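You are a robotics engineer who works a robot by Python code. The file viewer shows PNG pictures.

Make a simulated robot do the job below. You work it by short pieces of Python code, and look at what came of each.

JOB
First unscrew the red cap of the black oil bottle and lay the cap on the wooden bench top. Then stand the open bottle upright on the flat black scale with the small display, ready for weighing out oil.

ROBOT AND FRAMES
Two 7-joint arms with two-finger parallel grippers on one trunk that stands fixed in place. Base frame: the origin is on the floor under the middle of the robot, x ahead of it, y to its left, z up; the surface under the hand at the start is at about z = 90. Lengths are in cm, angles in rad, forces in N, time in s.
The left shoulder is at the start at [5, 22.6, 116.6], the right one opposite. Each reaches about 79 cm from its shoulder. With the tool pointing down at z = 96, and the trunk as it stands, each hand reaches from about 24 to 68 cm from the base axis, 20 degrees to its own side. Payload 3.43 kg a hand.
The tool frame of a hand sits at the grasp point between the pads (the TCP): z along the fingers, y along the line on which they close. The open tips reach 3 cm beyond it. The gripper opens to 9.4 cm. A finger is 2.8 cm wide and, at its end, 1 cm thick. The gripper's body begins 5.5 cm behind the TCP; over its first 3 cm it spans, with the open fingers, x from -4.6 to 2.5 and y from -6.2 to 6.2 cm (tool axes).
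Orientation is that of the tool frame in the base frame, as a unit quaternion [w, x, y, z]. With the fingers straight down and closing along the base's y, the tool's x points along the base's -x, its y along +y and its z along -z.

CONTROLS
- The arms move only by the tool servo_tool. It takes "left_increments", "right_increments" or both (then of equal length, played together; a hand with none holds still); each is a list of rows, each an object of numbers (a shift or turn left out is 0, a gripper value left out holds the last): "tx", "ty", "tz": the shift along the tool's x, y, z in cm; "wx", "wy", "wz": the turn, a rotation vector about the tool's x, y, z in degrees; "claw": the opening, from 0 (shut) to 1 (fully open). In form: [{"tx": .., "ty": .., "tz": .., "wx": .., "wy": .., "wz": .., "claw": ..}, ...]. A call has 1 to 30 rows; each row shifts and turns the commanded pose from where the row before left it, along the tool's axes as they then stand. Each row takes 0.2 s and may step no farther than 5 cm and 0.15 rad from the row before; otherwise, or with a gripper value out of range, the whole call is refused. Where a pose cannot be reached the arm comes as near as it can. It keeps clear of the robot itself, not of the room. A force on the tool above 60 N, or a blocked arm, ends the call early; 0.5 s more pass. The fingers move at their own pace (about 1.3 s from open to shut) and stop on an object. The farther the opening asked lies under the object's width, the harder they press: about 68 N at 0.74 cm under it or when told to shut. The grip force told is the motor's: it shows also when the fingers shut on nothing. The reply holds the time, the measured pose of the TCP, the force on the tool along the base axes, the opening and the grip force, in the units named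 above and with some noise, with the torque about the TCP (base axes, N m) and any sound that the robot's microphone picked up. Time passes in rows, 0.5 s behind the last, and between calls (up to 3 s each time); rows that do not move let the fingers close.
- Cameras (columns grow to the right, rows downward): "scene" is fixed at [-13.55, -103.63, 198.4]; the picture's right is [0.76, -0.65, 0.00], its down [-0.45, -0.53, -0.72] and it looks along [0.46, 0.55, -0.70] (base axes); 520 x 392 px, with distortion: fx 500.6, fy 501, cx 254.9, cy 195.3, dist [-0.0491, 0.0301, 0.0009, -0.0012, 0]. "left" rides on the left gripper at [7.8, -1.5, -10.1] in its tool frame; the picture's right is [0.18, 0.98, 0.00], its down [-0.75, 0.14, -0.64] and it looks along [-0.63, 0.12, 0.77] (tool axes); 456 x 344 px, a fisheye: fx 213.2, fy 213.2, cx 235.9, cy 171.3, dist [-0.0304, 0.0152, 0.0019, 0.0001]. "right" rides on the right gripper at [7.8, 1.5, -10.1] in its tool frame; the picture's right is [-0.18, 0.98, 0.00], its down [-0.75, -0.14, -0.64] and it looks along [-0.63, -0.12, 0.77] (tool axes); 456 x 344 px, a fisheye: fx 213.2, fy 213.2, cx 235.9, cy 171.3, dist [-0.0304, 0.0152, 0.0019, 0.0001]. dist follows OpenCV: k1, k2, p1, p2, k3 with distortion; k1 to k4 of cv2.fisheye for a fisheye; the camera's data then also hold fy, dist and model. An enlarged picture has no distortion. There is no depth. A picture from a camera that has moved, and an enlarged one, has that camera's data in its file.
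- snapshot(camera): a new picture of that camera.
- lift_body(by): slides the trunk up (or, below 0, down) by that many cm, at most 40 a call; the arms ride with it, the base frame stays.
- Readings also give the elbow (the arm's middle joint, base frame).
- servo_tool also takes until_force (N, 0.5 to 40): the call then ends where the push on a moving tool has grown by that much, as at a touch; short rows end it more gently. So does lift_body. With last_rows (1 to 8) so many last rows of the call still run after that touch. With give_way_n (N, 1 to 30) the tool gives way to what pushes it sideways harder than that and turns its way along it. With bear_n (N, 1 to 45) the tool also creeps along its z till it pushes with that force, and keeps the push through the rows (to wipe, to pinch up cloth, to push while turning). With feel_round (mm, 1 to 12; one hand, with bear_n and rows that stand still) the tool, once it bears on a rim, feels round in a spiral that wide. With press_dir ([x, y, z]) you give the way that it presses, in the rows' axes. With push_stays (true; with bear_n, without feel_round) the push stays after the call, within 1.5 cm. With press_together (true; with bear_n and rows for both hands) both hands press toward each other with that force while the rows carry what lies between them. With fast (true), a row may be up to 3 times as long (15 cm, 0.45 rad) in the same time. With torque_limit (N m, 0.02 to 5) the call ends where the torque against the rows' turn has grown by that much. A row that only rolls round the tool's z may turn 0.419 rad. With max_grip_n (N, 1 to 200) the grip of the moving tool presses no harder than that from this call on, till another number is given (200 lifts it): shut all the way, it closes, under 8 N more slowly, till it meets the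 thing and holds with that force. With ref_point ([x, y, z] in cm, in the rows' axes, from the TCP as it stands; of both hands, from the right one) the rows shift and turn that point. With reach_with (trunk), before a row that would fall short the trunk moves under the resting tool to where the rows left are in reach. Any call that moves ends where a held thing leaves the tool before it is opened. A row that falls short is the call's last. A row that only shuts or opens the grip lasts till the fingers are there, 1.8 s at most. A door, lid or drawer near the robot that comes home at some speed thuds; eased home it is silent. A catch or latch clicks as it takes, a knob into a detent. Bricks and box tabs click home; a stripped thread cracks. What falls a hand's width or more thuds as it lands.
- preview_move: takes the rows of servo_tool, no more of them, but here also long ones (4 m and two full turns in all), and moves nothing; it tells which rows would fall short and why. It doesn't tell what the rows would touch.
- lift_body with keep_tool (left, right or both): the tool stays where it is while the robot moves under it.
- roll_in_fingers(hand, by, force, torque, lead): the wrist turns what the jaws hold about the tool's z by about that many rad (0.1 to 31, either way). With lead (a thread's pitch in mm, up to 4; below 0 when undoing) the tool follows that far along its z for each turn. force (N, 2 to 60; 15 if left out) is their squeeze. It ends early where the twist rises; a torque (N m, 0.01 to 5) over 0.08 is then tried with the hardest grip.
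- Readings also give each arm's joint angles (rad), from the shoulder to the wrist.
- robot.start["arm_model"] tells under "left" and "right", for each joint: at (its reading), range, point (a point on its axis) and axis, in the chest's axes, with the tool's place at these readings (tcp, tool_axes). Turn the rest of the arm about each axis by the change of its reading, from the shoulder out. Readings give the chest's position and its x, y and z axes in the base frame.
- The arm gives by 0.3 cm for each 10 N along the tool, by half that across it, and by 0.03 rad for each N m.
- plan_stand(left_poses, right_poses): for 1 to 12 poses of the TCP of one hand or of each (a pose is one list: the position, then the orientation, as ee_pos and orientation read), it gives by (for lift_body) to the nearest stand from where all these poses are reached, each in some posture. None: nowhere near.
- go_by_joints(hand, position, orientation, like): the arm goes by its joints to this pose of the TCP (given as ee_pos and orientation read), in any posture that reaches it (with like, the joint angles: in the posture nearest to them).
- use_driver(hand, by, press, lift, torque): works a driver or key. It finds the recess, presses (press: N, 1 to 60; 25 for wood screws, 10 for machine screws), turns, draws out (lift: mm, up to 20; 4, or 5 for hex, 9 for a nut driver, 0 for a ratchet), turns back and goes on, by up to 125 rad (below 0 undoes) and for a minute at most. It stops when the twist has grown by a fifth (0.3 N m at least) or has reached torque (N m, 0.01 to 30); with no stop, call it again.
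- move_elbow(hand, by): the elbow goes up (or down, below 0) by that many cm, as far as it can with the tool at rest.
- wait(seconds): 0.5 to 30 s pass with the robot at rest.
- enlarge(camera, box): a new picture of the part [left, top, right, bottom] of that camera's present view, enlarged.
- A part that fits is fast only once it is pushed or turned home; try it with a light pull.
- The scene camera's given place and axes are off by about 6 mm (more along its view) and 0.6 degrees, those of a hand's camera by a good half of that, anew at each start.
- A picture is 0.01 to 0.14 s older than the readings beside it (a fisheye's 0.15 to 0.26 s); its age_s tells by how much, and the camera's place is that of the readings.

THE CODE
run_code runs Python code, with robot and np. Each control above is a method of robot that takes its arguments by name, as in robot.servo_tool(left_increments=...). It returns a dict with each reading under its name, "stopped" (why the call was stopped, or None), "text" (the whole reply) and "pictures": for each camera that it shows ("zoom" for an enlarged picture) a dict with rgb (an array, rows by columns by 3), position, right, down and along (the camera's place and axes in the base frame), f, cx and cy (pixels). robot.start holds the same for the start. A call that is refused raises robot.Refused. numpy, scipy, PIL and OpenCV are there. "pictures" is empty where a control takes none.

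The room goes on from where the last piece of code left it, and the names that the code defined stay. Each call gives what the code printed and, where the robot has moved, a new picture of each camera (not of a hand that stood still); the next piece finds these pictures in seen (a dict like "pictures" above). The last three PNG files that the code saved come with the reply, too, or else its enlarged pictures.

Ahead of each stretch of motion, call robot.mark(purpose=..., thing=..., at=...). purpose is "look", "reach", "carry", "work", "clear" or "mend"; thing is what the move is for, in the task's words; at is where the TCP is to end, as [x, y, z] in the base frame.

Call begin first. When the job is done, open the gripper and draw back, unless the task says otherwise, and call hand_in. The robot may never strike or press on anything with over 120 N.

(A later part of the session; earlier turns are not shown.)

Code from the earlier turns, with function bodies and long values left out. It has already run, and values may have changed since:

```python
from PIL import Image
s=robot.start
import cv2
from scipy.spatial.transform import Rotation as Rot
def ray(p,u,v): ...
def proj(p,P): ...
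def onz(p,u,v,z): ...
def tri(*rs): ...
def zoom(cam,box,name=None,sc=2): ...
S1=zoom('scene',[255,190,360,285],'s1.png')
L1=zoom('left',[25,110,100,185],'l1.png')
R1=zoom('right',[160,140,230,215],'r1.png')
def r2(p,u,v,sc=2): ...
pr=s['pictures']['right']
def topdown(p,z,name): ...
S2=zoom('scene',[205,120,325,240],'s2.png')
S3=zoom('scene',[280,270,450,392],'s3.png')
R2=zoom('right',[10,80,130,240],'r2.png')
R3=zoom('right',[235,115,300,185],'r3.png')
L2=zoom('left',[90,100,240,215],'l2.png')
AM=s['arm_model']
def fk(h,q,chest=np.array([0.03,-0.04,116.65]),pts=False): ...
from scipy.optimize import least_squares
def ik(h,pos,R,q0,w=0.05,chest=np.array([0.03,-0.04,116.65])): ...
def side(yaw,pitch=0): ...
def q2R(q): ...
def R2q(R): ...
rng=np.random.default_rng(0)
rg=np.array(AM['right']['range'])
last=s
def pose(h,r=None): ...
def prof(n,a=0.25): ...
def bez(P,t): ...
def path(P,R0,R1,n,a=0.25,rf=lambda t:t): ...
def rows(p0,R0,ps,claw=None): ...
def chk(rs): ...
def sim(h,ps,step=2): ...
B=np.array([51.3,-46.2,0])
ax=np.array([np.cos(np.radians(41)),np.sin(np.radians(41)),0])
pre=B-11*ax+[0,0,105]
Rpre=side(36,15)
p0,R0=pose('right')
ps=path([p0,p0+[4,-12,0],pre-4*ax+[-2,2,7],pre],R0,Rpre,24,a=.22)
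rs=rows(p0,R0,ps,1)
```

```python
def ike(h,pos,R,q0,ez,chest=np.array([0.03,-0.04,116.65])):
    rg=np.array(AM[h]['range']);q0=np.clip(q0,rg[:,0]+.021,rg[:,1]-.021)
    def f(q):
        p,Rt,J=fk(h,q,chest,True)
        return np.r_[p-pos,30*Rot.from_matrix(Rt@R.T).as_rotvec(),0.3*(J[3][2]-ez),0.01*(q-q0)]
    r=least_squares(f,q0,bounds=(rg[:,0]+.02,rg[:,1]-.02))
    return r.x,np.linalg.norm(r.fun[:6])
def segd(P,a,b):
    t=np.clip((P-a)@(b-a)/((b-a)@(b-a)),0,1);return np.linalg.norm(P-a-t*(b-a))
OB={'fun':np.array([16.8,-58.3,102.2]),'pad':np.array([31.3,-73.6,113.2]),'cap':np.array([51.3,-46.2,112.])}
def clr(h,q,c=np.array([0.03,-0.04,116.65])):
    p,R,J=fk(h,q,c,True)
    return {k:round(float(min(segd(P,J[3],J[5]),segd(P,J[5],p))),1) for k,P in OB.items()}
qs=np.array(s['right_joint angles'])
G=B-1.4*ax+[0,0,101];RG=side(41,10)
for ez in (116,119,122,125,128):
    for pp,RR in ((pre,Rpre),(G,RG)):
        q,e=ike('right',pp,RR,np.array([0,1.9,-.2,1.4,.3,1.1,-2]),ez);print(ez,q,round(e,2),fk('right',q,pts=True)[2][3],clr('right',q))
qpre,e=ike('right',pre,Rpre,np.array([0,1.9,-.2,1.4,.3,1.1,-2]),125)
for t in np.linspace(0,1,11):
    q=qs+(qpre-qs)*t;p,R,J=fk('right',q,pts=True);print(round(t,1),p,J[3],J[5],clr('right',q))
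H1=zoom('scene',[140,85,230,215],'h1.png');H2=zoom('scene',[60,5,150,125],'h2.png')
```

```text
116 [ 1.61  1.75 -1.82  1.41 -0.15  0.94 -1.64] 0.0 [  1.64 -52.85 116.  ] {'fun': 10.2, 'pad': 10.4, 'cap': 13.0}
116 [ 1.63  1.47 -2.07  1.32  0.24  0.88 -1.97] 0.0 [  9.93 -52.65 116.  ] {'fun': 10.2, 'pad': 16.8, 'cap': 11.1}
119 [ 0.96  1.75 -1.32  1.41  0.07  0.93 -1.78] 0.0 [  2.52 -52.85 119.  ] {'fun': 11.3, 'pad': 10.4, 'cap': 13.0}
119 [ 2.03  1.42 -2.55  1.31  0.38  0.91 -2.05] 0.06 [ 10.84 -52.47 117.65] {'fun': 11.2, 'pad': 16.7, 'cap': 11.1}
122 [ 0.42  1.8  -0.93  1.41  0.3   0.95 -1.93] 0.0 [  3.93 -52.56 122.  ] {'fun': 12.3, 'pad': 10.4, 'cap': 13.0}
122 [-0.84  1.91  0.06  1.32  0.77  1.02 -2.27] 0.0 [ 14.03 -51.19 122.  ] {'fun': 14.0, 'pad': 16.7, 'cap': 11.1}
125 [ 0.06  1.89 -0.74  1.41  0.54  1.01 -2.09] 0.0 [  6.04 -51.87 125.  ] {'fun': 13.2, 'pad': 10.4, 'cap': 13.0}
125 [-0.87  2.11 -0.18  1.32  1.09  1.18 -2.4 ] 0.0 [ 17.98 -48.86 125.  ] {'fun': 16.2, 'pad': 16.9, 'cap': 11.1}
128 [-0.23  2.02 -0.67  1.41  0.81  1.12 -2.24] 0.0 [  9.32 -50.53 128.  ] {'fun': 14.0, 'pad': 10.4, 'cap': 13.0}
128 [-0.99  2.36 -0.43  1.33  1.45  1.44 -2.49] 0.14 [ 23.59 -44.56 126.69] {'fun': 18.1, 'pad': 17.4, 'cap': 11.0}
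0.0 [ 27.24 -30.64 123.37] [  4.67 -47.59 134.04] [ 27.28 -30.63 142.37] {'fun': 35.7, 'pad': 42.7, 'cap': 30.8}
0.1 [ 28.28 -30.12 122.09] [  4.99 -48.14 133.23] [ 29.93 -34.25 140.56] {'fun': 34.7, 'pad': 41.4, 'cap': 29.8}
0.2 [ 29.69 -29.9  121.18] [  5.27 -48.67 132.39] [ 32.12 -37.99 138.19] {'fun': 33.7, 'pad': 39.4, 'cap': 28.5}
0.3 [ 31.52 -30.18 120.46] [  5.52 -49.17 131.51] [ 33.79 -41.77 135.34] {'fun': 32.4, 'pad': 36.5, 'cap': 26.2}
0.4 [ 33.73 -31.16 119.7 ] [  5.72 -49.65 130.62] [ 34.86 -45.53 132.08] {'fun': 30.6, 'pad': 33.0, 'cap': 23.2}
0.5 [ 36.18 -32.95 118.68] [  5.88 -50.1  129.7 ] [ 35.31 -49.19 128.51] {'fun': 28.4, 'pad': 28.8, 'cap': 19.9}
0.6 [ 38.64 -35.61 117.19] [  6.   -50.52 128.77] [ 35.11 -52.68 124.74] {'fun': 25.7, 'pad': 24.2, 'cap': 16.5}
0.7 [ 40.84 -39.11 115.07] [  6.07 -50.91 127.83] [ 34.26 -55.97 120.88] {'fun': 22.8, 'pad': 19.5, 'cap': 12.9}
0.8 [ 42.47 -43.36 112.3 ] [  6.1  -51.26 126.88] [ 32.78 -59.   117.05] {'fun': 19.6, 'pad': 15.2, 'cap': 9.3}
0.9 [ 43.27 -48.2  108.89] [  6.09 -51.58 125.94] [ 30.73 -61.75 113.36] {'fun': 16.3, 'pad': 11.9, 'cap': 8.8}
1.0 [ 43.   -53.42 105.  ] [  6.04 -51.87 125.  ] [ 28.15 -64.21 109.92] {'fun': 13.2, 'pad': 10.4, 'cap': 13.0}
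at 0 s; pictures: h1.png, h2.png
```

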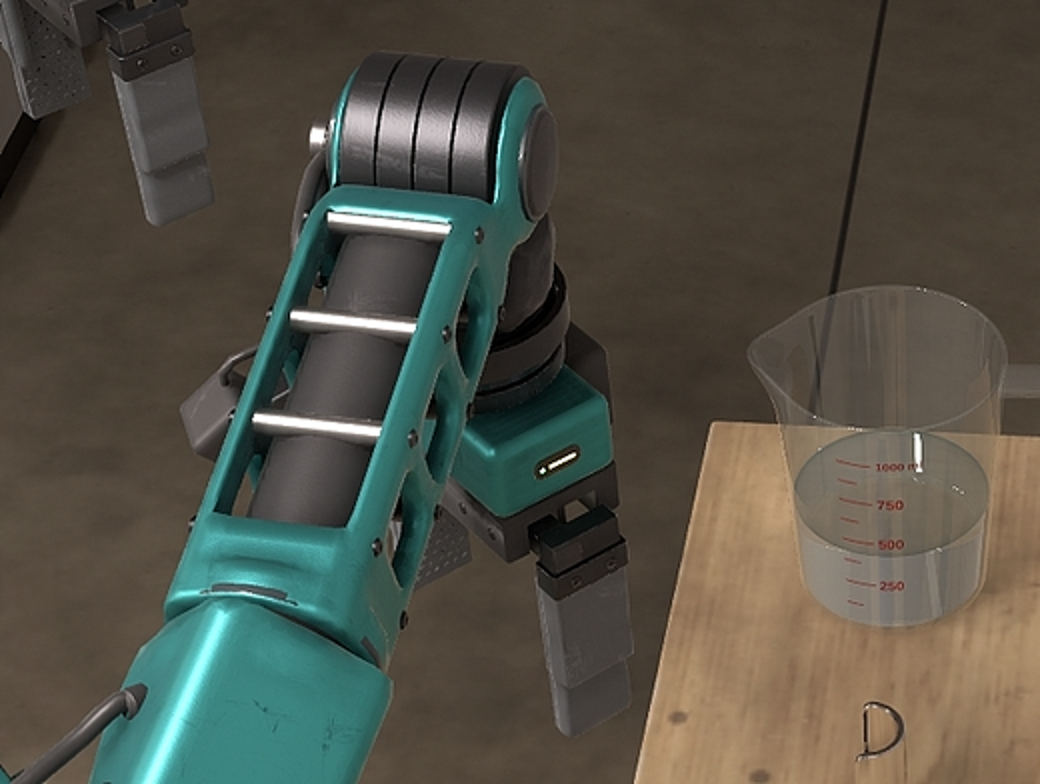

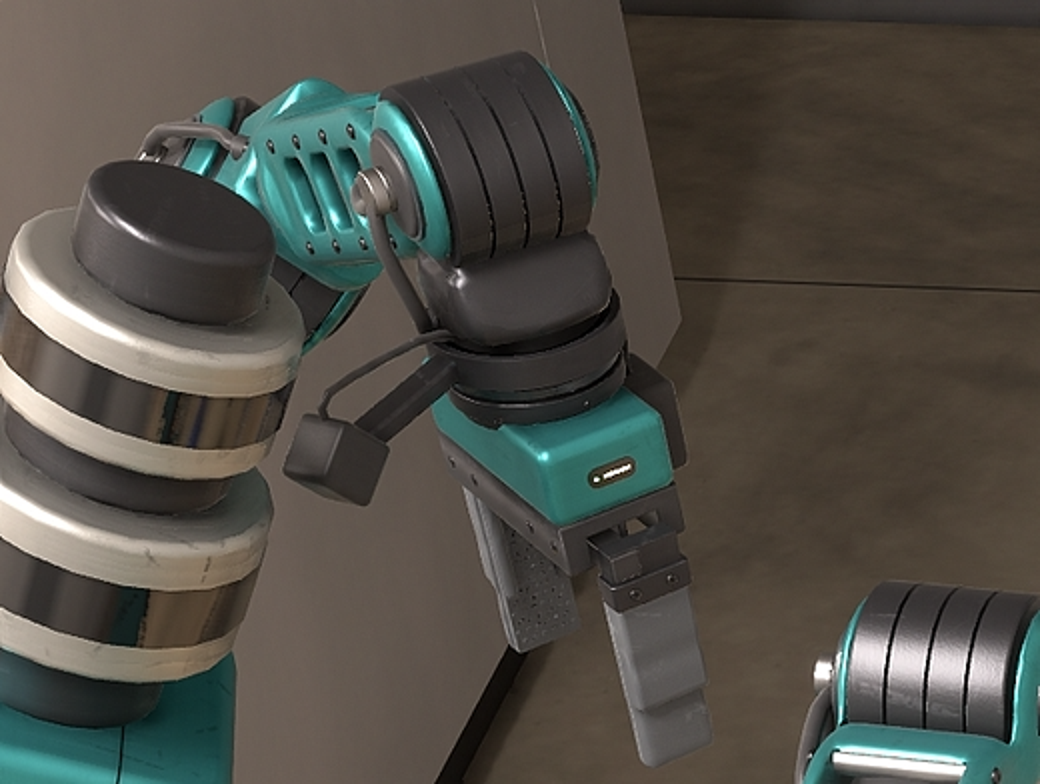

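```python
lat=np.array([-ax[1],ax[0],0])
FP=np.array([[x,sg*y,z] for x in(-1.4,1.4) for sg in(-1,1) for y,z in((4.7,3),(5.7,3),(4.7,0),(6.3,0),(4.7,-3),(6.3,-3),(4.7,-5.5))]+[[x,y,-5.5] for x in(-4.6,2.5) for y in(-3,0,3)])
def bd(p,R):
    W=FP@R.T+p-B
    a=np.abs(W@ax);b=np.abs(W@lat);z=W[:,2]
    ha=np.interp(z,[106.5,110.5],[5.7,2.2])
    return np.sqrt(np.maximum(a-ha,0)**2+np.maximum(b-2.7,0)**2+np.maximum(z-113,0)**2).min()
for pp,RR in [(np.array([39.5,-53,108.]),side(32,18)),(np.array([40.5,-54,109.]),side(34,18)),(np.array([40.5,-54,107.]),side(33,16))]:
    qp,e=ike('right',pp,RR,np.array([0,1.9,-.2,1.4,.3,1.1,-2]),127)
    print(pp,qp,e,clr('right',qp),np.array([bd(*fk('right',qs+(qp-qs)*t)) for t in np.linspace(.6,1,11)]))
    ps=path([pp,G-7*RG[:,2],G],RR,RG,12,rf=lambda t:min(1,t*1.6))
    print(np.array([bd(*x) for x in ps]))
```

```text
[ 39.5 -53.  108. ] [ 0.5   2.01 -1.06  1.61  0.4   0.88 -1.95] 1.1674276462901168e-05 {'fun': 14.3, 'pad': 13.1, 'cap': 14.2} [10.61  9.65  8.52  6.45  4.47  2.34  2.26  3.09  4.5   4.88  6.01]
[5.7  4.81 2.94 1.9  1.29 1.43 1.6  1.77 1.9  1.97 1.04 0.68]
[ 40.5 -54.  109. ] [ 0.39  1.98 -0.95  1.51  0.38  0.96 -1.91] 1.057539429998209e-05 {'fun': 15.9, 'pad': 11.2, 'cap': 13.7} [10.12  9.17  8.03  6.02  3.85  1.73  2.07  3.04  4.54  5.38  5.6 ]
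[5.18 4.53 3.48 2.2  1.73 1.76 1.82 1.89 1.95 1.99 1.04 0.68]
[ 40.5 -54.  107. ] [ 0.29  1.98 -0.96  1.51  0.53  0.97 -2.06] 1.0041755090334093e-05 {'fun': 13.8, 'pad': 11.5, 'cap': 14.2} [9.35 8.21 7.53 5.45 3.39 1.32 1.5  2.52 3.17 3.67 5.25]
[4.91 3.9  3.07 2.25 1.75 1.77 1.82 1.89 1.95 1.99 1.04 0.68]
at 0 s; pictures: none, as the robot has not moved
```

```python
for pp,RR in [(np.array([37,-53,109.]),side(30,18)),(np.array([36,-53,110.]),side(30,20)),(np.array([37,-54,110.]),side(34,20))]:
    qp,e=ike('right',pp,RR,np.array([0,1.9,-.2,1.4,.3,1.1,-2]),129)
    print(pp,qp,e,clr('right',qp),np.array([bd(*fk('right',qs+(qp-qs)*t)) for t in np.linspace(.6,1,11)]))
    ps=path([pp,G-11*RG[:,2],G],RR,RG,12,rf=lambda t:min(1,t*1.6))
    print(np.array([bd(*x) for x in ps]))
    q=qp
    for p,R in ps:
        q,e=ik('right',p,R,q)
    print(q,fk('right',q,pts=True)[2][3],clr('right',q))
```

```text
[ 37. -53. 109.] [ 0.54  2.1  -1.14  1.69  0.47  0.89 -2.01] 1.041063682955451e-05 {'fun': 13.8, 'pad': 15.0, 'cap': 16.1} [11.8  10.95  9.77  7.83  5.98  4.19  3.86  4.63  6.4   7.49  8.29]
[7.86 7.21 6.16 4.31 3.08 1.87 1.35 1.62 1.84 1.96 1.25 0.68]
[ 0.61  1.46 -0.9   1.32  0.01  0.87 -1.83] [  8.88 -52.61 113.26] {'fun': 8.6, 'pad': 17.0, 'cap': 11.1}
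[ 36. -53. 110.] [ 0.63  2.13 -1.16  1.71  0.36  0.87 -1.9 ] 1.0251932215904502e-05 {'fun': 14.8, 'pad': 15.6, 'cap': 16.9} [12.54 11.8   9.98  8.21  6.32  5.01  4.98  5.7   7.28  9.13  9.92]
[9.35 7.89 6.73 4.92 3.3  1.94 1.24 1.57 1.81 1.95 1.25 0.68]
[ 0.7   1.47 -1.02  1.32  0.04  0.87 -1.85] [  8.99 -52.64 113.61] {'fun': 8.8, 'pad': 17.0, 'cap': 11.1}
[ 37. -54. 110.] [ 0.49  2.09 -1.07  1.59  0.38  0.99 -1.92] 9.741551660980393e-06 {'fun': 15.9, 'pad': 13.3, 'cap': 16.4} [11.53 10.88  9.04  7.36  5.4   4.1   4.33  5.2   6.85  8.6   9.47]
[8.92 7.51 6.43 4.72 3.23 2.03 1.46 1.69 1.87 1.97 1.25 0.68]
[ 0.59  1.46 -0.88  1.32  0.01  0.87 -1.82] [  8.86 -52.61 113.19] {'fun': 8.5, 'pad': 17.0, 'cap': 11.1}
at 0 s; pictures: none, as the robot has not moved
```

```python
pp,RR=np.array([37,-53.5,109.5]),side(31,19)
qp,e=ike('right',pp,RR,np.array([0,1.9,-.2,1.4,.3,1.1,-2]),130)
robot.mark(purpose='reach',thing='black oil bottle',at=[float(v) for v in G])
last=robot.go_by_joints(hand='right',position=[float(v) for v in pp],orientation=[float(v) for v in R2q(RR)],like=[float(v) for v in qp])
print(last['text'])
```

```text
time: 3.3
left_ee_pos: [28.36, -0.98, 129.32]
left_orientation: [0.0, -0.001, 1.0, -0.001]
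left_ft_force: [-0.5, 0.2, -0.1]
left_moment: [-0.01, -0.02, -0.02]
left_finger_gap: 9.41
left_grasp_force: 0.1
left_joint angles: [2.218, 0.168, -1.21, 1.539, -0.883, 1.974, -1.499]
left_elbow: [28.73, 25.87, 135.51]
right_ee_pos: [36.88, -53.41, 109.38]
right_orientation: [-0.155, 0.784, 0.215, 0.561]
right_ft_force: [-0.1, -0.3, 0.1]
right_moment: [0.04, 0.0, -0.01]
right_finger_gap: 9.39
right_grasp_force: 0.0
right_joint angles: [0.518, 2.101, -1.115, 1.653, 0.442, 0.918, -1.97]
right_elbow: [-1.14, -49.69, 129.06]
trunk travel left (down, up): [-19.4, 7.3]
chest position: [0.03, -0.04, 116.66]
chest axes: [[1.0, 0.0, 0.0], [0.0, 1.0, 0.0], [0.0, 0.0, 1.0]]
at 3 s; pictures: scene, right
```

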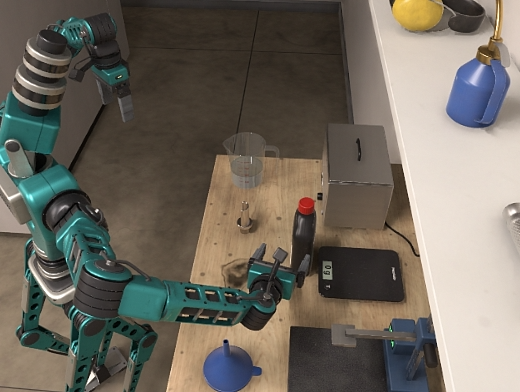

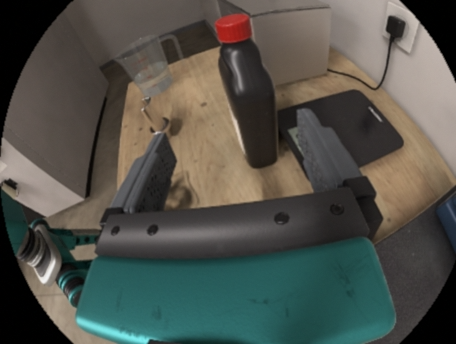

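```python
R4=zoom('right',[175,5,330,175])
def circ(c,r,n=40): 
    t=np.linspace(0,2*np.pi,n);return np.array(c)+np.stack([r*np.cos(t),r*np.sin(t),0*t],1)
def bottle_lines(B,yaw=41,dz=0,a=5.6,b=2.65):
    A=np.array([np.cos(np.radians(yaw)),np.sin(np.radians(yaw)),0]);L=np.array([-A[1],A[0],0])
    t=np.linspace(0,2*np.pi,80);e=2/5
    o=np.outer(a*np.sign(np.cos(t))*np.abs(np.cos(t))**e,A)+np.outer(b*np.sign(np.sin(t))*np.abs(np.sin(t))**e,L)
    return [B+o+[0,0,z+dz] for z in (90.3,106)]+[circ(B+[0,0,z+dz],1.9) for z in (110.6,112.9)]
def over(p,lines,name,sc=2):
    im=np.array(Image.fromarray(p['rgb']).resize((p['rgb'].shape[1]*sc,p['rgb'].shape[0]*sc),Image.BICUBIC))
    for L in lines:
        uv=((proj(p,L)+.5)*sc-.5).round().astype(np.int32);cv2.polylines(im,[uv],False,(0,255,0),1)
    Image.fromarray(im).save(name)
over(R4,bottle_lines(B),'o1.png');over(L1,bottle_lines(B),'o2.png');over(S1,bottle_lines(B),'o3.png')
```

```text
at 3 s; pictures: o1.png, o2.png, o3.png
```

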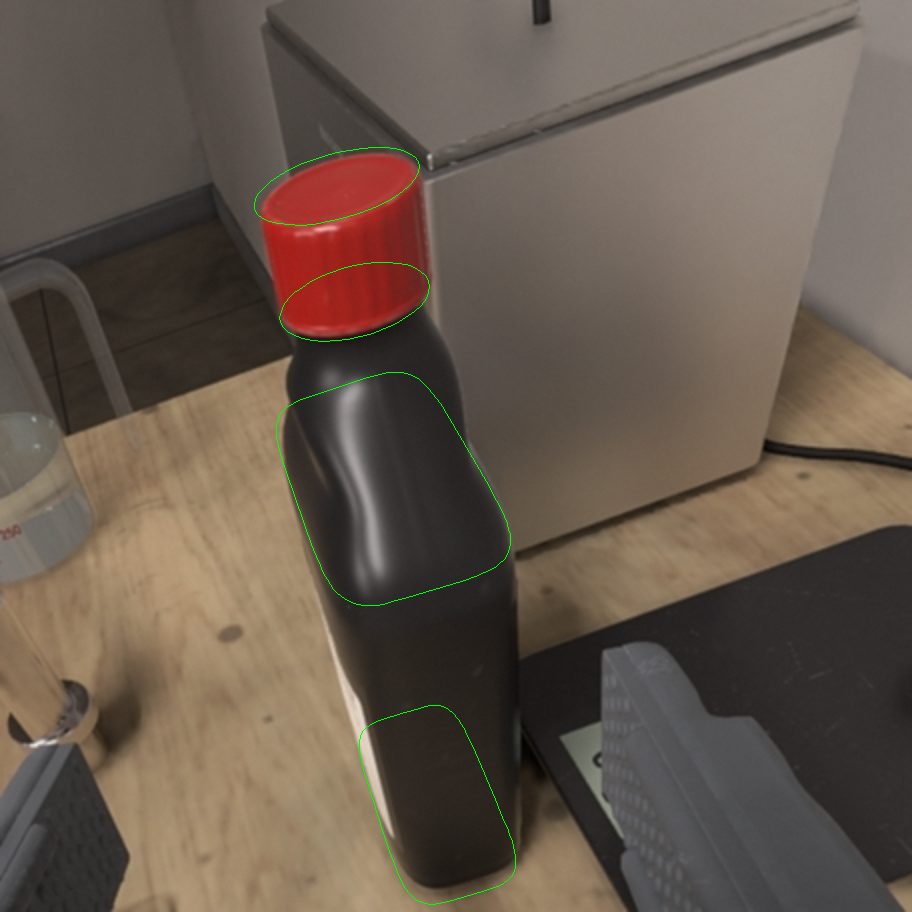

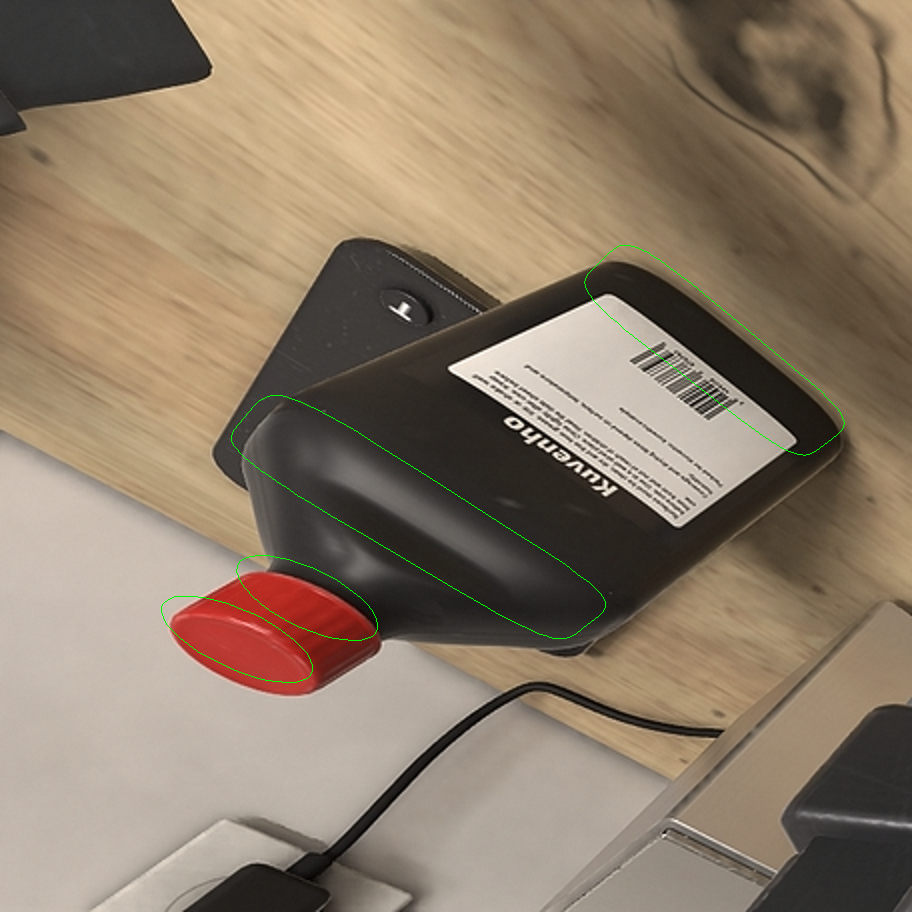

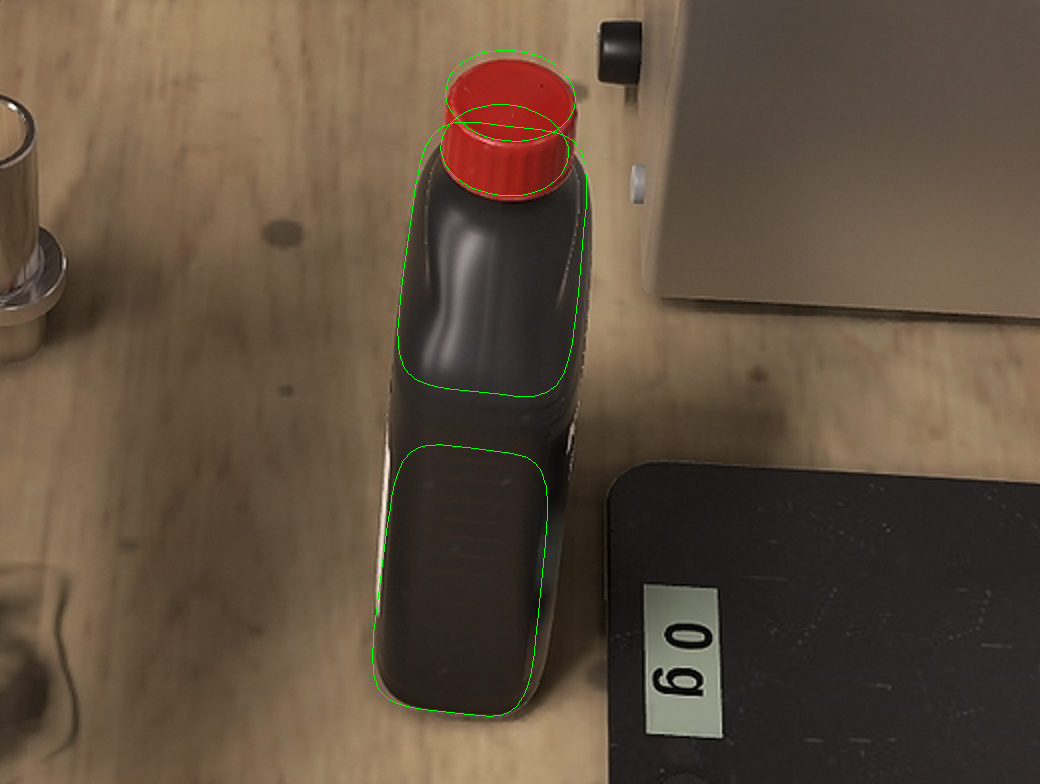

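```python
B=np.array([51.4,-46.2,0]);G=B-1.6*ax+[0,0,101];RG=side(41,10)
p0,R0=pose('right')
ps=path([p0,G-12*RG[:,2]+[0.3,-0.4,0],G],R0,RG,12,rf=lambda t:min(1,t*1.8))
print(np.array([bd(*x) for x in ps]))
rs=rows(p0,R0,ps,1);chk(rs)
last=robot.servo_tool(right_increments=rs[:7])
c=clr('right',np.array(last['right_joint angles']),np.array(last['chest position']))
print(last['stopped'],last['right_ee_pos'],ps[6][0],last['right_elbow'],last['right_joint angles'],c)
if last['stopped'] is None and last['right_elbow'][2]>116:
    last=robot.servo_tool(right_increments=rs[7:])
    print(last['text'],G,clr('right',np.array(last['right_joint angles']),np.array(last['chest position'])))
```

```text
[8.52 7.72 6.79 5.08 3.8  2.57 1.71 1.85 2.   1.95 1.5  0.88]
12 max step 2.1128265636796333 0.04299520138747389
None [44.11, -52.26, 103.5] [ 43.94 -52.14 103.33] [5.48, -52.89, 118.3] [0.485, 1.662, -0.941, 1.309, 0.237, 1.063, -1.948] {'fun': 10.0, 'pad': 11.1, 'cap': 12.6}
time: 6.6
left_ee_pos: [28.36, -0.98, 129.32]
left_orientation: [0.0, -0.001, 1.0, -0.001]
left_ft_force: [-0.5, 0.7, 0.0]
left_moment: [0.0, 0.0, 0.01]
left_finger_gap: 9.41
left_grasp_force: 0.1
left_joint angles: [2.218, 0.168, -1.21, 1.539, -0.883, 1.974, -1.497]
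left_elbow: [28.73, 25.87, 135.51]
right_ee_pos: [50.25, -47.32, 101.14]
right_orientation: [-0.229, 0.716, 0.271, 0.601]
right_ft_force: [-0.8, 0.5, -0.3]
right_moment: [0.0, -0.02, 0.02]
right_finger_gap: 9.39
right_grasp_force: 0.0
right_joint angles: [0.569, 1.449, -0.85, 1.304, -0.016, 0.885, -1.808]
right_elbow: [8.8, -52.65, 112.73]
right joints allow a turn about the tool's z of: [4.887, -1.222]
trunk travel left (down, up): [-19.4, 7.3]
chest position: [0.03, -0.04, 116.66]
chest axes: [[1.0, 0.0, 0.0], [0.0, 1.0, 0.0], [0.0, 0.0, 1.0]] [ 50.19 -47.25 101.  ] {'fun': 8.5, 'pad': 16.8, 'cap': 11.0}
at 7 s; pictures: scene, right
```

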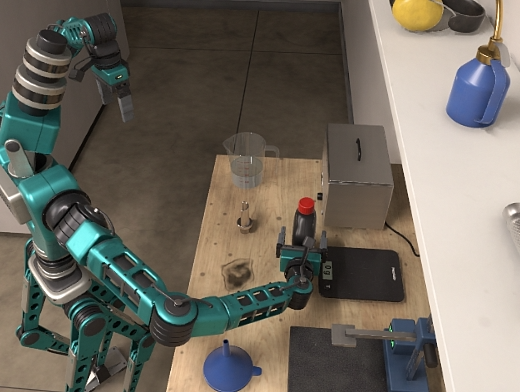

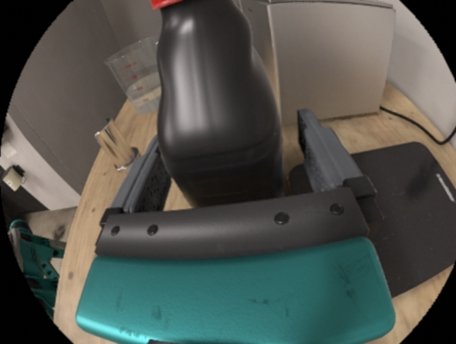

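```python
over(seen['right'],bottle_lines(B,b=2.8),'o1.png')
S4=zoom('scene',[255,190,360,285],'s4.png')
# carry plan: bottle axis path
def Rz(d): return Rot.from_euler('z',d,degrees=True).as_matrix()
def hand_from_bottle(b,yaw): 
    return np.array([b[0],b[1],101+b[2]])-1.6*Rz(yaw)[:,0],side(yaw,10)
HB=np.array([37.,-21.5,3.]);HY=62
n=20
bp=[(bez([B,B+[0,0,9],[34,-44,6],[35,-30,4],HB],t),41+(HY-41)*np.clip((t-.15)/.75,0,1)) for t in prof(n)]
psR=[hand_from_bottle(*x) for x in bp]
q=np.array(last['right_joint angles']);SP=np.array([46.5,-27.1,0])
for (p,R),(b,yw) in zip(psR,bp):
    q,e=ik('right',p,R,q);d=np.abs(Rz(yw).T@(SP-b))
    print(b,round(yw),q,fk('right',q,pts=True)[2][3],clr('right',q)['fun'],round(np.hypot(max(d[0]-5.6,0),max(d[1]-2.8,0))-2.2,1))
for yaw in (180,150,120,90,60,30):
    q=np.array(last['left_joint angles']);p0,R0=pose('left')
    for p,R in path([p0,[37,-21.5,127],[37,-21.5,117]],R0,side(yaw,90),20): q,e=ik('left',p,R,q)
    print(yaw,q,e,fk('left',q,pts=True)[2][3])
```

```text
[ 51.39 -46.2    0.34] 41 [ 0.56  1.46 -0.85  1.32 -0.    0.87 -1.81] [  8.74 -52.63 113.26] 8.6 13.0
[ 51.26 -46.18   1.24] 41 [ 0.57  1.48 -0.85  1.34 -0.    0.87 -1.79] [  8.46 -52.72 113.76] 9.1 12.9
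[ 50.8  -46.1    2.45] 41 [ 0.57  1.52 -0.84  1.37  0.01  0.86 -1.78] [  7.86 -52.86 114.7 ] 9.9 12.6
[ 49.84 -45.88   3.67] 41 [ 0.56  1.57 -0.85  1.43  0.06  0.85 -1.8 ] [  6.89 -52.99 116.16] 10.8 12.0
[ 48.42 -45.45   4.65] 42 [ 0.56  1.63 -0.87  1.48  0.12  0.87 -1.83] [  5.9  -53.02 117.68] 11.6 11.0
[ 46.73 -44.81   5.31] 44 [ 0.56  1.7  -0.91  1.53  0.17  0.89 -1.87] [  4.89 -52.94 119.19] 12.2 9.8
[ 44.93 -43.92   5.7 ] 46 [ 0.57  1.76 -0.96  1.6   0.23  0.92 -1.92] [  3.85 -52.77 120.63] 12.5 8.7
[ 43.13 -42.79   5.86] 47 [ 0.58  1.81 -1.01  1.66  0.27  0.93 -1.97] [  2.86 -52.51 121.9 ] 12.5 7.6
[ 41.42 -41.41   5.84] 49 [ 0.59  1.86 -1.05  1.73  0.31  0.94 -2.02] [  1.96 -52.23 122.95] 12.4 6.8
[ 39.88 -39.78   5.69] 51 [ 0.61  1.9  -1.09  1.81  0.33  0.94 -2.06] [  1.22 -51.96 123.75] 12.2 6.2
[ 38.56 -37.93   5.43] 53 [ 0.62  1.92 -1.12  1.88  0.34  0.93 -2.1 ] [  0.68 -51.75 124.3 ] 12.1 5.6
[ 37.51 -35.88   5.1 ] 54 [ 0.62  1.94 -1.14  1.95  0.35  0.91 -2.14] [  0.38 -51.63 124.58] 12.3 4.6
[ 36.75 -33.66   4.74] 56 [ 0.62  1.94 -1.15  2.01  0.34  0.87 -2.16] [  0.35 -51.63 124.57] 12.9 3.3
[ 36.28 -31.32   4.36] 58 [ 0.62  1.92 -1.14  2.07  0.33  0.83 -2.18] [  0.61 -51.76 124.24] 13.7 2.8
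[ 36.11 -28.91   3.99] 59 [ 0.62  1.89 -1.13  2.12  0.32  0.77 -2.18] [  1.19 -52.   123.57] 14.7 3.2
[ 36.18 -26.52   3.64] 61 [ 0.61  1.85 -1.1   2.16  0.29  0.71 -2.17] [  2.05 -52.32 122.55] 15.6 4.3
[ 36.43 -24.41   3.36] 62 [ 0.6   1.8  -1.07  2.2   0.26  0.64 -2.15] [  2.94 -52.6  121.43] 16.1 5.2
[ 36.71 -22.81   3.16] 62 [ 0.59  1.76 -1.05  2.22  0.24  0.58 -2.14] [  3.64 -52.78 120.48] 16.5 5.7
[ 36.92 -21.83   3.04] 62 [ 0.59  1.73 -1.04  2.24  0.23  0.53 -2.13] [  4.13 -52.87 119.81] 16.6 5.9
[ 37.  -21.5   3. ] 62 [ 0.59  1.72 -1.03  2.24  0.22  0.52 -2.12] [  4.3  -52.9  119.58] 16.6 6.0
180 [ 2.12 -0.38 -1.57  0.94 -1.04  1.65 -1.78] 2.4948312691125762 [ 28.47   9.36 130.93]
150 [ 2.12 -0.38 -1.57  0.94 -1.04  1.65 -2.3 ] 2.491455759931827 [ 28.47   9.36 130.93]
120 [ 2.12 -0.38 -1.57  0.94 -1.04  1.65 -2.83] 2.488784259458273 [ 28.47   9.36 130.93]
90 [ 1.81 -0.38 -1.17  1.18 -1.52  1.89 -2.98] 6.5184061901626595 [ 31.55   9.51 123.99]
60 [ 1.69 -0.37 -1.07  1.52 -1.57  1.99 -2.98] 16.375843769724305 [ 32.44  10.02 120.99]
30 [ 1.68 -0.36 -1.06  1.82 -1.5   1.99 -2.98] 26.68576700760133 [ 32.52  10.11 120.75]
at 7 s; pictures: o1.png, s4.png
```

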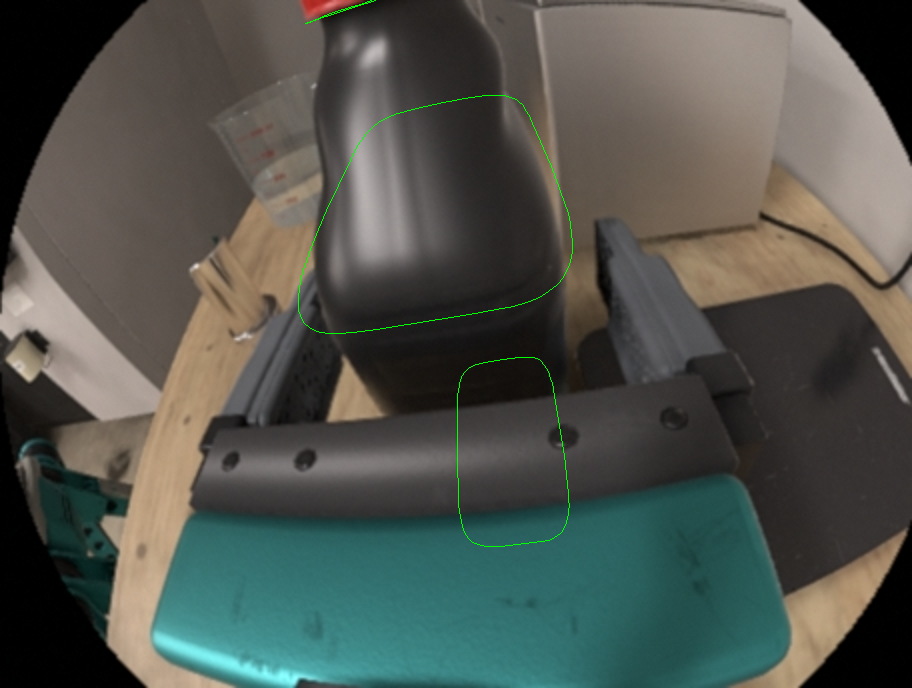

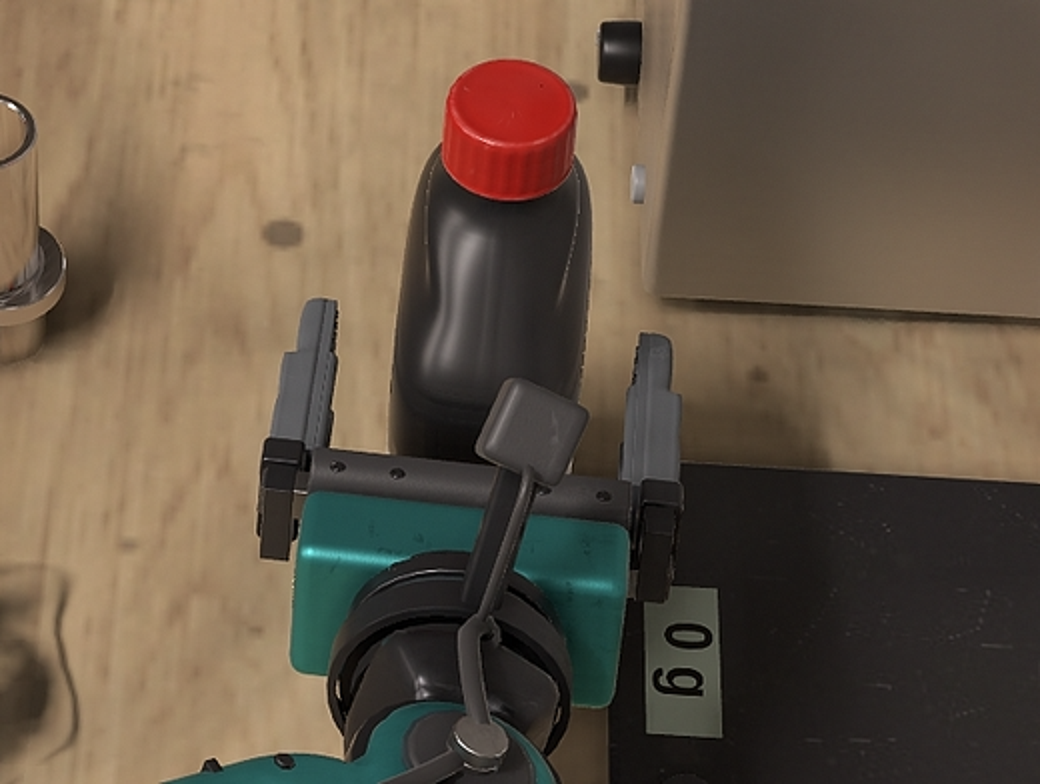

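```python
ql=np.array(last['left_joint angles'])
def best(h,p,R,seeds,c=np.array([0.03,-0.04,116.65])):
    r=[ik(h,np.array(p,float),R,q,w=0.02,chest=c) for q in seeds];return min(r,key=lambda x:x[1])
for z in (117,93.3):
    print('z',z)
    for x in ((34,37,40,43,46) if z>100 else (42,44,46,48,50,52)):
        for y in np.arange(-22,-8,0.5):
            q,e=best('left',[x,y,z],side(180,90),[ql])
            if e<0.03: print(x,y,'n',round((x-y)*.7071,1),q);break
for pitch in (85,80,75):
    for x in (46,48,50):
        for y in np.arange(-25,-8,0.5):
            Rt=Rot.from_rotvec(np.radians(90-pitch)*np.array([-.866,-.5,0])).as_matrix()@side(180,90)
            q,e=best('left',np.array([x,y,90])-3.3*Rt[:,2],Rt,[ql])
            if e<0.03: print(pitch,x,y,'n',round((x-y)*.7071,1),q,Rt[:,2]);break
J1=zoom('right',[90,25,170,120],'j1.png')
print(tri(r2(S2,245,150),ray(seen['right'],105,62)))
```

```text
z 117
34 -19.0 n 37.5 [ 2.07 -0.38 -1.45  1.01 -1.13  1.74 -1.68]
37 -18.0 n 38.9 [ 2.05 -0.37 -1.47  0.94 -1.16  1.76 -1.77]
40 -17.0 n 40.3 [ 2.03 -0.37 -1.5   0.84 -1.18  1.78 -1.87]
43 -15.5 n 41.4 [ 2.02 -0.36 -1.52  0.75 -1.2   1.8  -1.98]
46 -14.0 n 42.4 [ 2.   -0.38 -1.54  0.61 -1.22  1.82 -2.1 ]
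z 93.3
42 -18.0 n 42.4 [ 1.6  -0.38 -1.79  0.95 -1.41  1.4  -1.83]
44 -17.5 n 43.5 [ 1.56 -0.38 -1.74  0.86 -1.48  1.44 -1.91]
46 -16.5 n 44.2 [ 1.57 -0.38 -1.77  0.79 -1.43  1.43 -1.98]
48 -15.5 n 44.9 [ 1.52 -0.38 -1.69  0.7  -1.52  1.47 -2.06]
50 -14.0 n 45.3 [ 1.56 -0.38 -1.78  0.63 -1.41  1.44 -2.14]
52 -12.5 n 45.6 [ 1.52 -0.38 -1.71  0.53 -1.49  1.47 -2.23]
85 46 -18.5 n 45.6 [ 1.58 -0.38 -1.79  0.83 -1.43  1.33 -1.94] [ 0.04 -0.08 -1.  ]
85 48 -17.5 n 46.3 [ 1.57 -0.38 -1.78  0.76 -1.43  1.34 -2.02] [ 0.04 -0.08 -1.  ]
85 50 -16.5 n 47.0 [ 1.52 -0.38 -1.7   0.66 -1.51  1.38 -2.1 ] [ 0.04 -0.08 -1.  ]
80 46 -21.0 n 47.4 [ 1.45 -0.38 -1.57  0.84 -1.71  1.36 -1.91] [ 0.09 -0.15 -0.98]
80 48 -20.0 n 48.1 [ 1.48 -0.38 -1.61  0.77 -1.64  1.33 -1.98] [ 0.09 -0.15 -0.98]
80 50 -18.5 n 48.4 [ 1.55 -0.37 -1.77  0.72 -1.44  1.26 -2.06] [ 0.09 -0.15 -0.98]
75 46 -23.0 n 48.8 [ 1.44 -0.38 -1.57  0.88 -1.75  1.27 -1.87] [ 0.13 -0.22 -0.97]
75 48 -22.0 n 49.5 [ 1.52 -0.38 -1.71  0.81 -1.56  1.19 -1.94] [ 0.13 -0.22 -0.97]
75 50 -21.0 n 50.2 [ 1.5  -0.38 -1.67  0.73 -1.58  1.21 -2.02] [ 0.13 -0.22 -0.97]
(array([ 56.54,  -6.01, 104.25]), [0.3, 0.3])
at 7 s; pictures: j1.png
```

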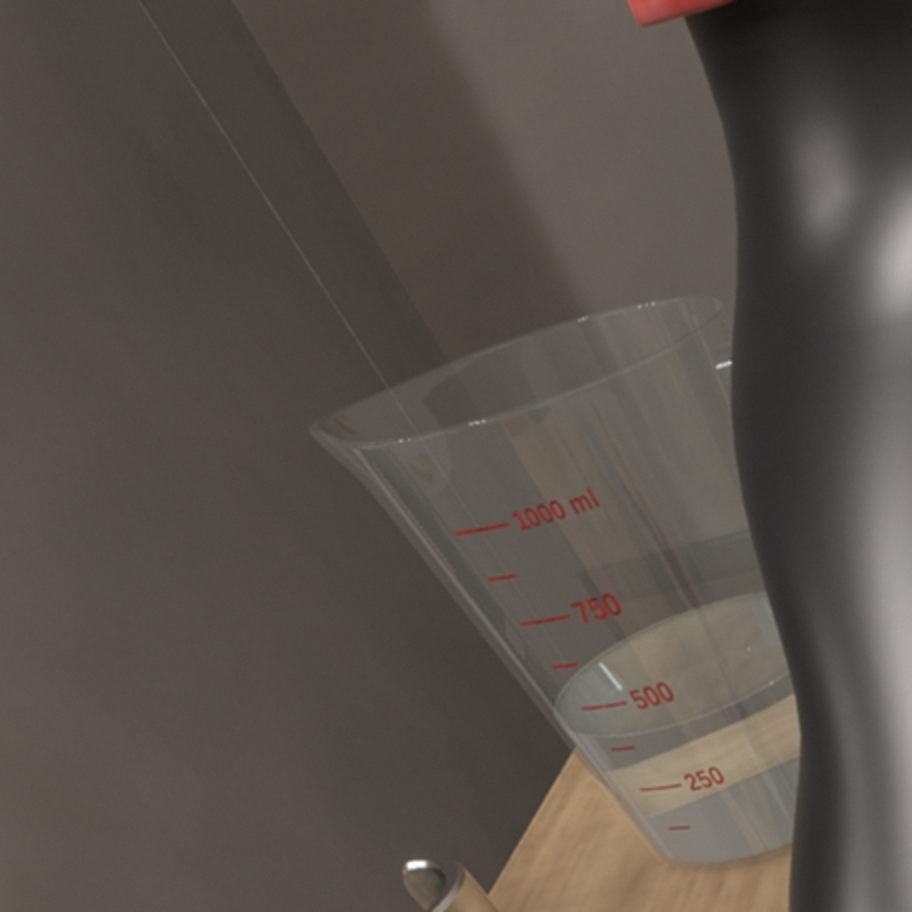

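```python
last=robot.servo_tool(right_increments=[{'claw':0}],max_grip_n=50)
print(last['text'])
pG,RGm=pose('right')
HB=np.array([36.,-14.5,3.]);HY=64
n=20
bp=[(bez([B,B+[0,0,9],[32,-45,6],[34,-28,4],HB],t),41+(HY-41)*np.clip((t-.15)/.65,0,1)) for t in prof(n,.3)]
psR=[hand_from_bottle(*x) for x in bp]
q=np.array(last['right_joint angles'])
for (p,R),(b,yw) in zip(psR,bp):
    q,e=ik('right',p,R,q);d=np.abs(Rz(yw).T@(SP-b))
    print(b,round(yw),q,fk('right',q,pts=True)[2][3],clr('right',q)['fun'],round(np.hypot(max(d[0]-5.6,0),max(d[1]-2.8,0))-2.2,1))
pL,RL=pose('left')
psL=path([pL,[34,-11,129],[36,-14.5,122]],RL,side(125,90),n,.3)
sim('left',psL,5)
rsR=rows(pG,RGm,psR);rsL=rows(pL,RL,psL,np.linspace(1,.68,n));chk(rsR);chk(rsL)
print(robot.preview_move(left_increments=rsL,right_increments=rsR)['text'])
print(robot.preview_move(left_increments=rsL+[{'tz':5},{'wz':-110},{'wz':-110},{'wz':-100}],right_increments=rsR+[{}]*4)['text'])
```

```text
time: 8.4
left_ee_pos: [28.35, -0.97, 129.31]
left_orientation: [0.0, -0.001, 1.0, -0.001]
left_ft_force: [0.8, -0.3, -0.5]
left_mean force: [0.23, 0.05, 0.06]
left_moment: [-0.04, -0.01, 0.0]
left_finger_gap: 9.41
left_grasp_force: 0.0
left_joint angles: [2.218, 0.168, -1.21, 1.539, -0.883, 1.974, -1.497]
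left_elbow: [28.73, 25.87, 135.51]
right_ee_pos: [50.22, -47.24, 101.18]
right_orientation: [-0.228, 0.717, 0.27, 0.601]
right_ft_force: [-0.1, -0.9, 3.0]
right_mean force: [0.3, -0.35, 0.39]
right_moment: [0.03, 0.07, -0.01]
right_finger_gap: 6.04
right_grasp_force: 45.9
right_joint angles: [0.571, 1.447, -0.85, 1.3, -0.016, 0.887, -1.805]
right_elbow: [8.8, -52.65, 112.73]
right joints allow a turn about the tool's z of: [4.887, -1.222]
trunk travel left (down, up): [-19.4, 7.3]
chest position: [0.02, -0.03, 116.66]
chest axes: [[1.0, 0.0, 0.0001], [0.0, 1.0, -0.0001], [-0.0001, 0.0001, 1.0]]
[ 51.39 -46.2    0.3 ] 41 [ 0.56  1.46 -0.85  1.32 -0.    0.87 -1.81] [  8.75 -52.63 113.24] 8.6 13.0
[ 51.28 -46.19   1.1 ] 41 [ 0.57  1.48 -0.85  1.33 -0.    0.87 -1.8 ] [  8.5  -52.71 113.69] 9.1 12.9
[ 50.86 -46.14   2.23] 41 [ 0.57  1.51 -0.84  1.37  0.01  0.86 -1.79] [  7.96 -52.84 114.54] 9.8 12.7
[ 49.94 -45.99   3.42] 41 [ 0.56  1.57 -0.85  1.42  0.06  0.85 -1.8 ] [  7.04 -52.98 115.94] 10.6 12.1
[ 48.48 -45.65   4.46] 42 [ 0.56  1.63 -0.87  1.47  0.12  0.87 -1.83] [  5.99 -53.02 117.54] 11.5 11.2
[ 46.6  -45.04   5.21] 44 [ 0.56  1.69 -0.91  1.52  0.17  0.91 -1.87] [  4.94 -52.95 119.12] 12.1 10.0
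[ 44.55 -44.11   5.66] 47 [ 0.56  1.76 -0.96  1.58  0.23  0.95 -1.92] [  3.83 -52.76 120.68] 12.4 8.8
[ 42.49 -42.84   5.86] 49 [ 0.58  1.82 -1.01  1.65  0.27  0.97 -1.97] [  2.77 -52.48 122.06] 12.4 7.8
[ 40.55 -41.21   5.85] 51 [ 0.59  1.87 -1.06  1.73  0.3   0.99 -2.02] [  1.82 -52.17 123.19] 12.3 7.0
[ 38.81 -39.22   5.69] 53 [ 0.6   1.91 -1.1   1.81  0.31  0.99 -2.07] [  1.06 -51.87 124.05] 12.1 6.5
[ 37.36 -36.87   5.42] 56 [ 0.61  1.93 -1.12  1.9   0.32  0.97 -2.11] [  0.54 -51.65 124.6 ] 12.1 5.4
[ 36.24 -34.18   5.07] 58 [ 0.61  1.94 -1.14  1.98  0.32  0.93 -2.14] [  0.34 -51.56 124.79] 12.7 4.0
[ 35.48 -31.2    4.69] 60 [ 0.61  1.93 -1.13  2.07  0.31  0.88 -2.16] [  0.52 -51.66 124.56] 13.7 3.6
[ 35.07 -27.96   4.29] 62 [ 0.6   1.9  -1.11  2.14  0.29  0.8  -2.16] [  1.16 -51.94 123.82] 15.1 4.7
[ 34.99 -24.56   3.91] 64 [ 0.6   1.84 -1.08  2.21  0.26  0.7  -2.15] [  2.17 -52.34 122.55] 16.4 6.5
[ 35.16 -21.28   3.58] 64 [ 0.59  1.78 -1.05  2.28  0.24  0.56 -2.15] [  3.35 -52.7  120.93] 17.3 7.7
[ 35.46 -18.45   3.32] 64 [ 0.58  1.7  -1.02  2.33  0.2   0.44 -2.11] [  4.76 -52.96 118.98] 17.3 8.7
[ 35.74 -16.29   3.14] 64 [ 0.58  1.62 -0.99  2.36  0.12  0.34 -2.04] [  6.03 -53.03 117.12] 16.8 9.4
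[ 35.93 -14.95   3.03] 64 [ 0.58  1.57 -0.98  2.37  0.03  0.28 -1.95] [  6.9  -52.98 115.83] 16.2 9.8
[ 36.  -14.5   3. ] 64 [ 0.59  1.55 -0.99  2.38 -0.01  0.26 -1.92] [  7.21 -52.95 115.38] 15.9 10.0
0 tcp [ 28.44  -1.14 129.3 ] q [ 2.22  0.16 -1.21  1.53 -0.89  1.98 -1.51] e0.00 elb [ 28.73  25.45 135.52] wr [ 28.44  -1.1  148.3 ]
5 tcp [ 30.9   -5.49 128.76] q [ 2.19  0.01 -1.22  1.35 -0.99  1.99 -1.8 ] e0.00 elb [ 29.4   20.98 134.82] wr [ 30.89  -5.46 147.76]
10 tcp [ 33.56 -10.2  126.83] q [ 2.14 -0.15 -1.24  1.15 -1.11  1.98 -2.19] e0.00 elb [ 29.7   16.22 133.32] wr [ 33.56 -10.19 145.83]
15 tcp [ 35.46 -13.55 123.61] q [ 2.08 -0.25 -1.27  1.04 -1.2   1.94 -2.55] e0.00 elb [ 30.    13.12 131.3 ] wr [ 35.45 -13.54 142.61]
19 tcp [ 36.  -14.5 122. ] q [ 2.05 -0.28 -1.28  1.02 -1.23  1.92 -2.67] e0.00 elb [ 30.24  12.38 130.36] wr [ 35.99 -14.49 141.  ]
20 max step 3.401643482103496 0.03943338922171472
20 max step 1.2748994120301589 0.061421028467550806
every row is in reach
every row is in reach
at 8 s; pictures: scene, right
```

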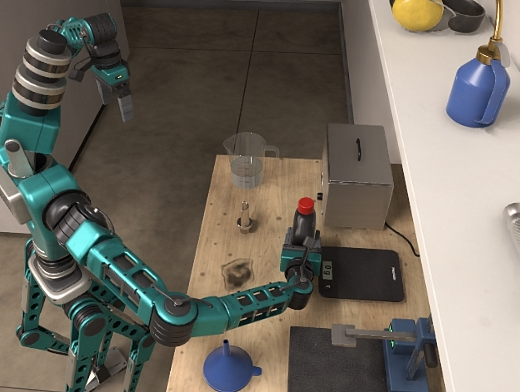

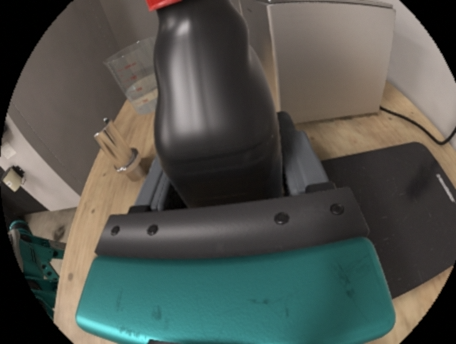

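```python
ref_right=seen['right']['rgb'].copy()
robot.mark(purpose='carry',thing='black oil bottle, to where the left hand reaches its red cap',at=[float(v) for v in psR[-1][0]])
last=robot.servo_tool(left_increments=rsL,right_increments=rsR)
print(last['text'],psR[-1][0])
```

```text
time: 12.8
left_ee_pos: [36.06, -14.39, 121.98]
left_orientation: [0.0, 0.463, 0.887, -0.001]
left_ft_force: [-0.3, 0.6, -0.8]
left_moment: [0.01, 0.04, 0.04]
left_finger_gap: 6.42
left_grasp_force: 0.2
left_joint angles: [2.166, -0.25, -1.466, 1.03, -1.038, 1.806, -2.728]
left_elbow: [28.87, 12.97, 133.26]
right_ee_pos: [35.51, -16.02, 103.88]
right_orientation: [-0.339, 0.651, 0.408, 0.543]
right_ft_force: [-0.1, -0.7, -8.6]
right_moment: [-0.15, 0.07, 0.0]
right_finger_gap: 6.04
right_grasp_force: 46.1
right_joint angles: [0.538, 1.548, -0.934, 2.372, -0.045, 0.264, -1.888]
right_elbow: [7.23, -52.73, 115.18]
left joints allow a turn about the tool's z of: [0.349, -4.189]
right joints allow a turn about the tool's z of: [4.887, -2.269]
trunk travel left (down, up): [-19.4, 7.3]
chest position: [0.07, -0.05, 116.61]
chest axes: [[1.0, 0.0, -0.0004], [0.0, 1.0, 0.0001], [0.0004, -0.0001, 1.0]] [ 35.3  -15.94 104.  ]
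at 13 s; pictures: scene, right, left
```

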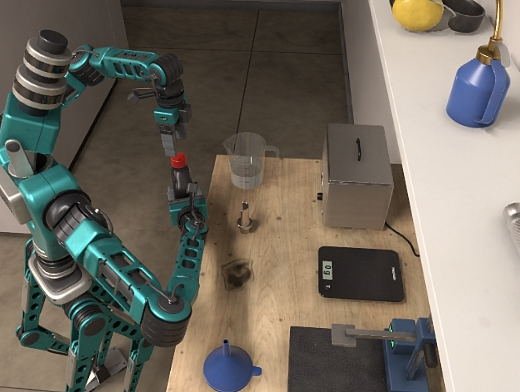

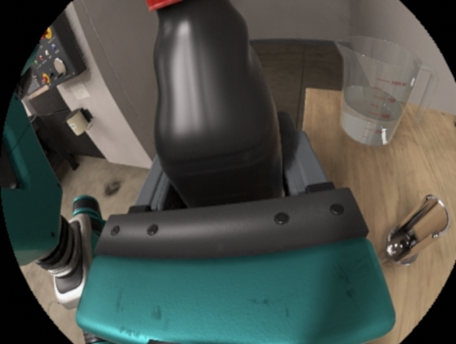

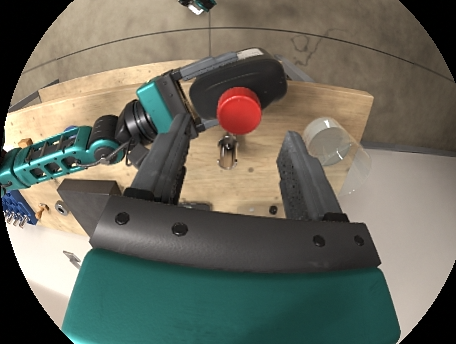

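```python
pR,RRm=pose('right');pL,RL=pose('left')
capR=RGm.T@(np.array([51.4,-46.2,112.9])-pG);cp=pR+RRm@capR;print('pred',cp,'axis',RRm@RGm.T@[0,0,1])
L5=zoom('left',[165,65,315,185]);S5=zoom('scene',[140,115,220,195])
tips=[pL+np.array([[-1.4,y,3],[1.4,y,3]])@RL.T for y in(-3.21,3.21)]
ln=[circ(cp,1.87),circ(cp-[0,0,2.3],1.87)]+tips
over(L5,ln,'o1.png');over(S5,ln,'o2.png')
```

```text
pred [ 36.19 -14.51 115.59] axis [-0.    0.01  1.  ]
at 13 s; pictures: o1.png, o2.png
```

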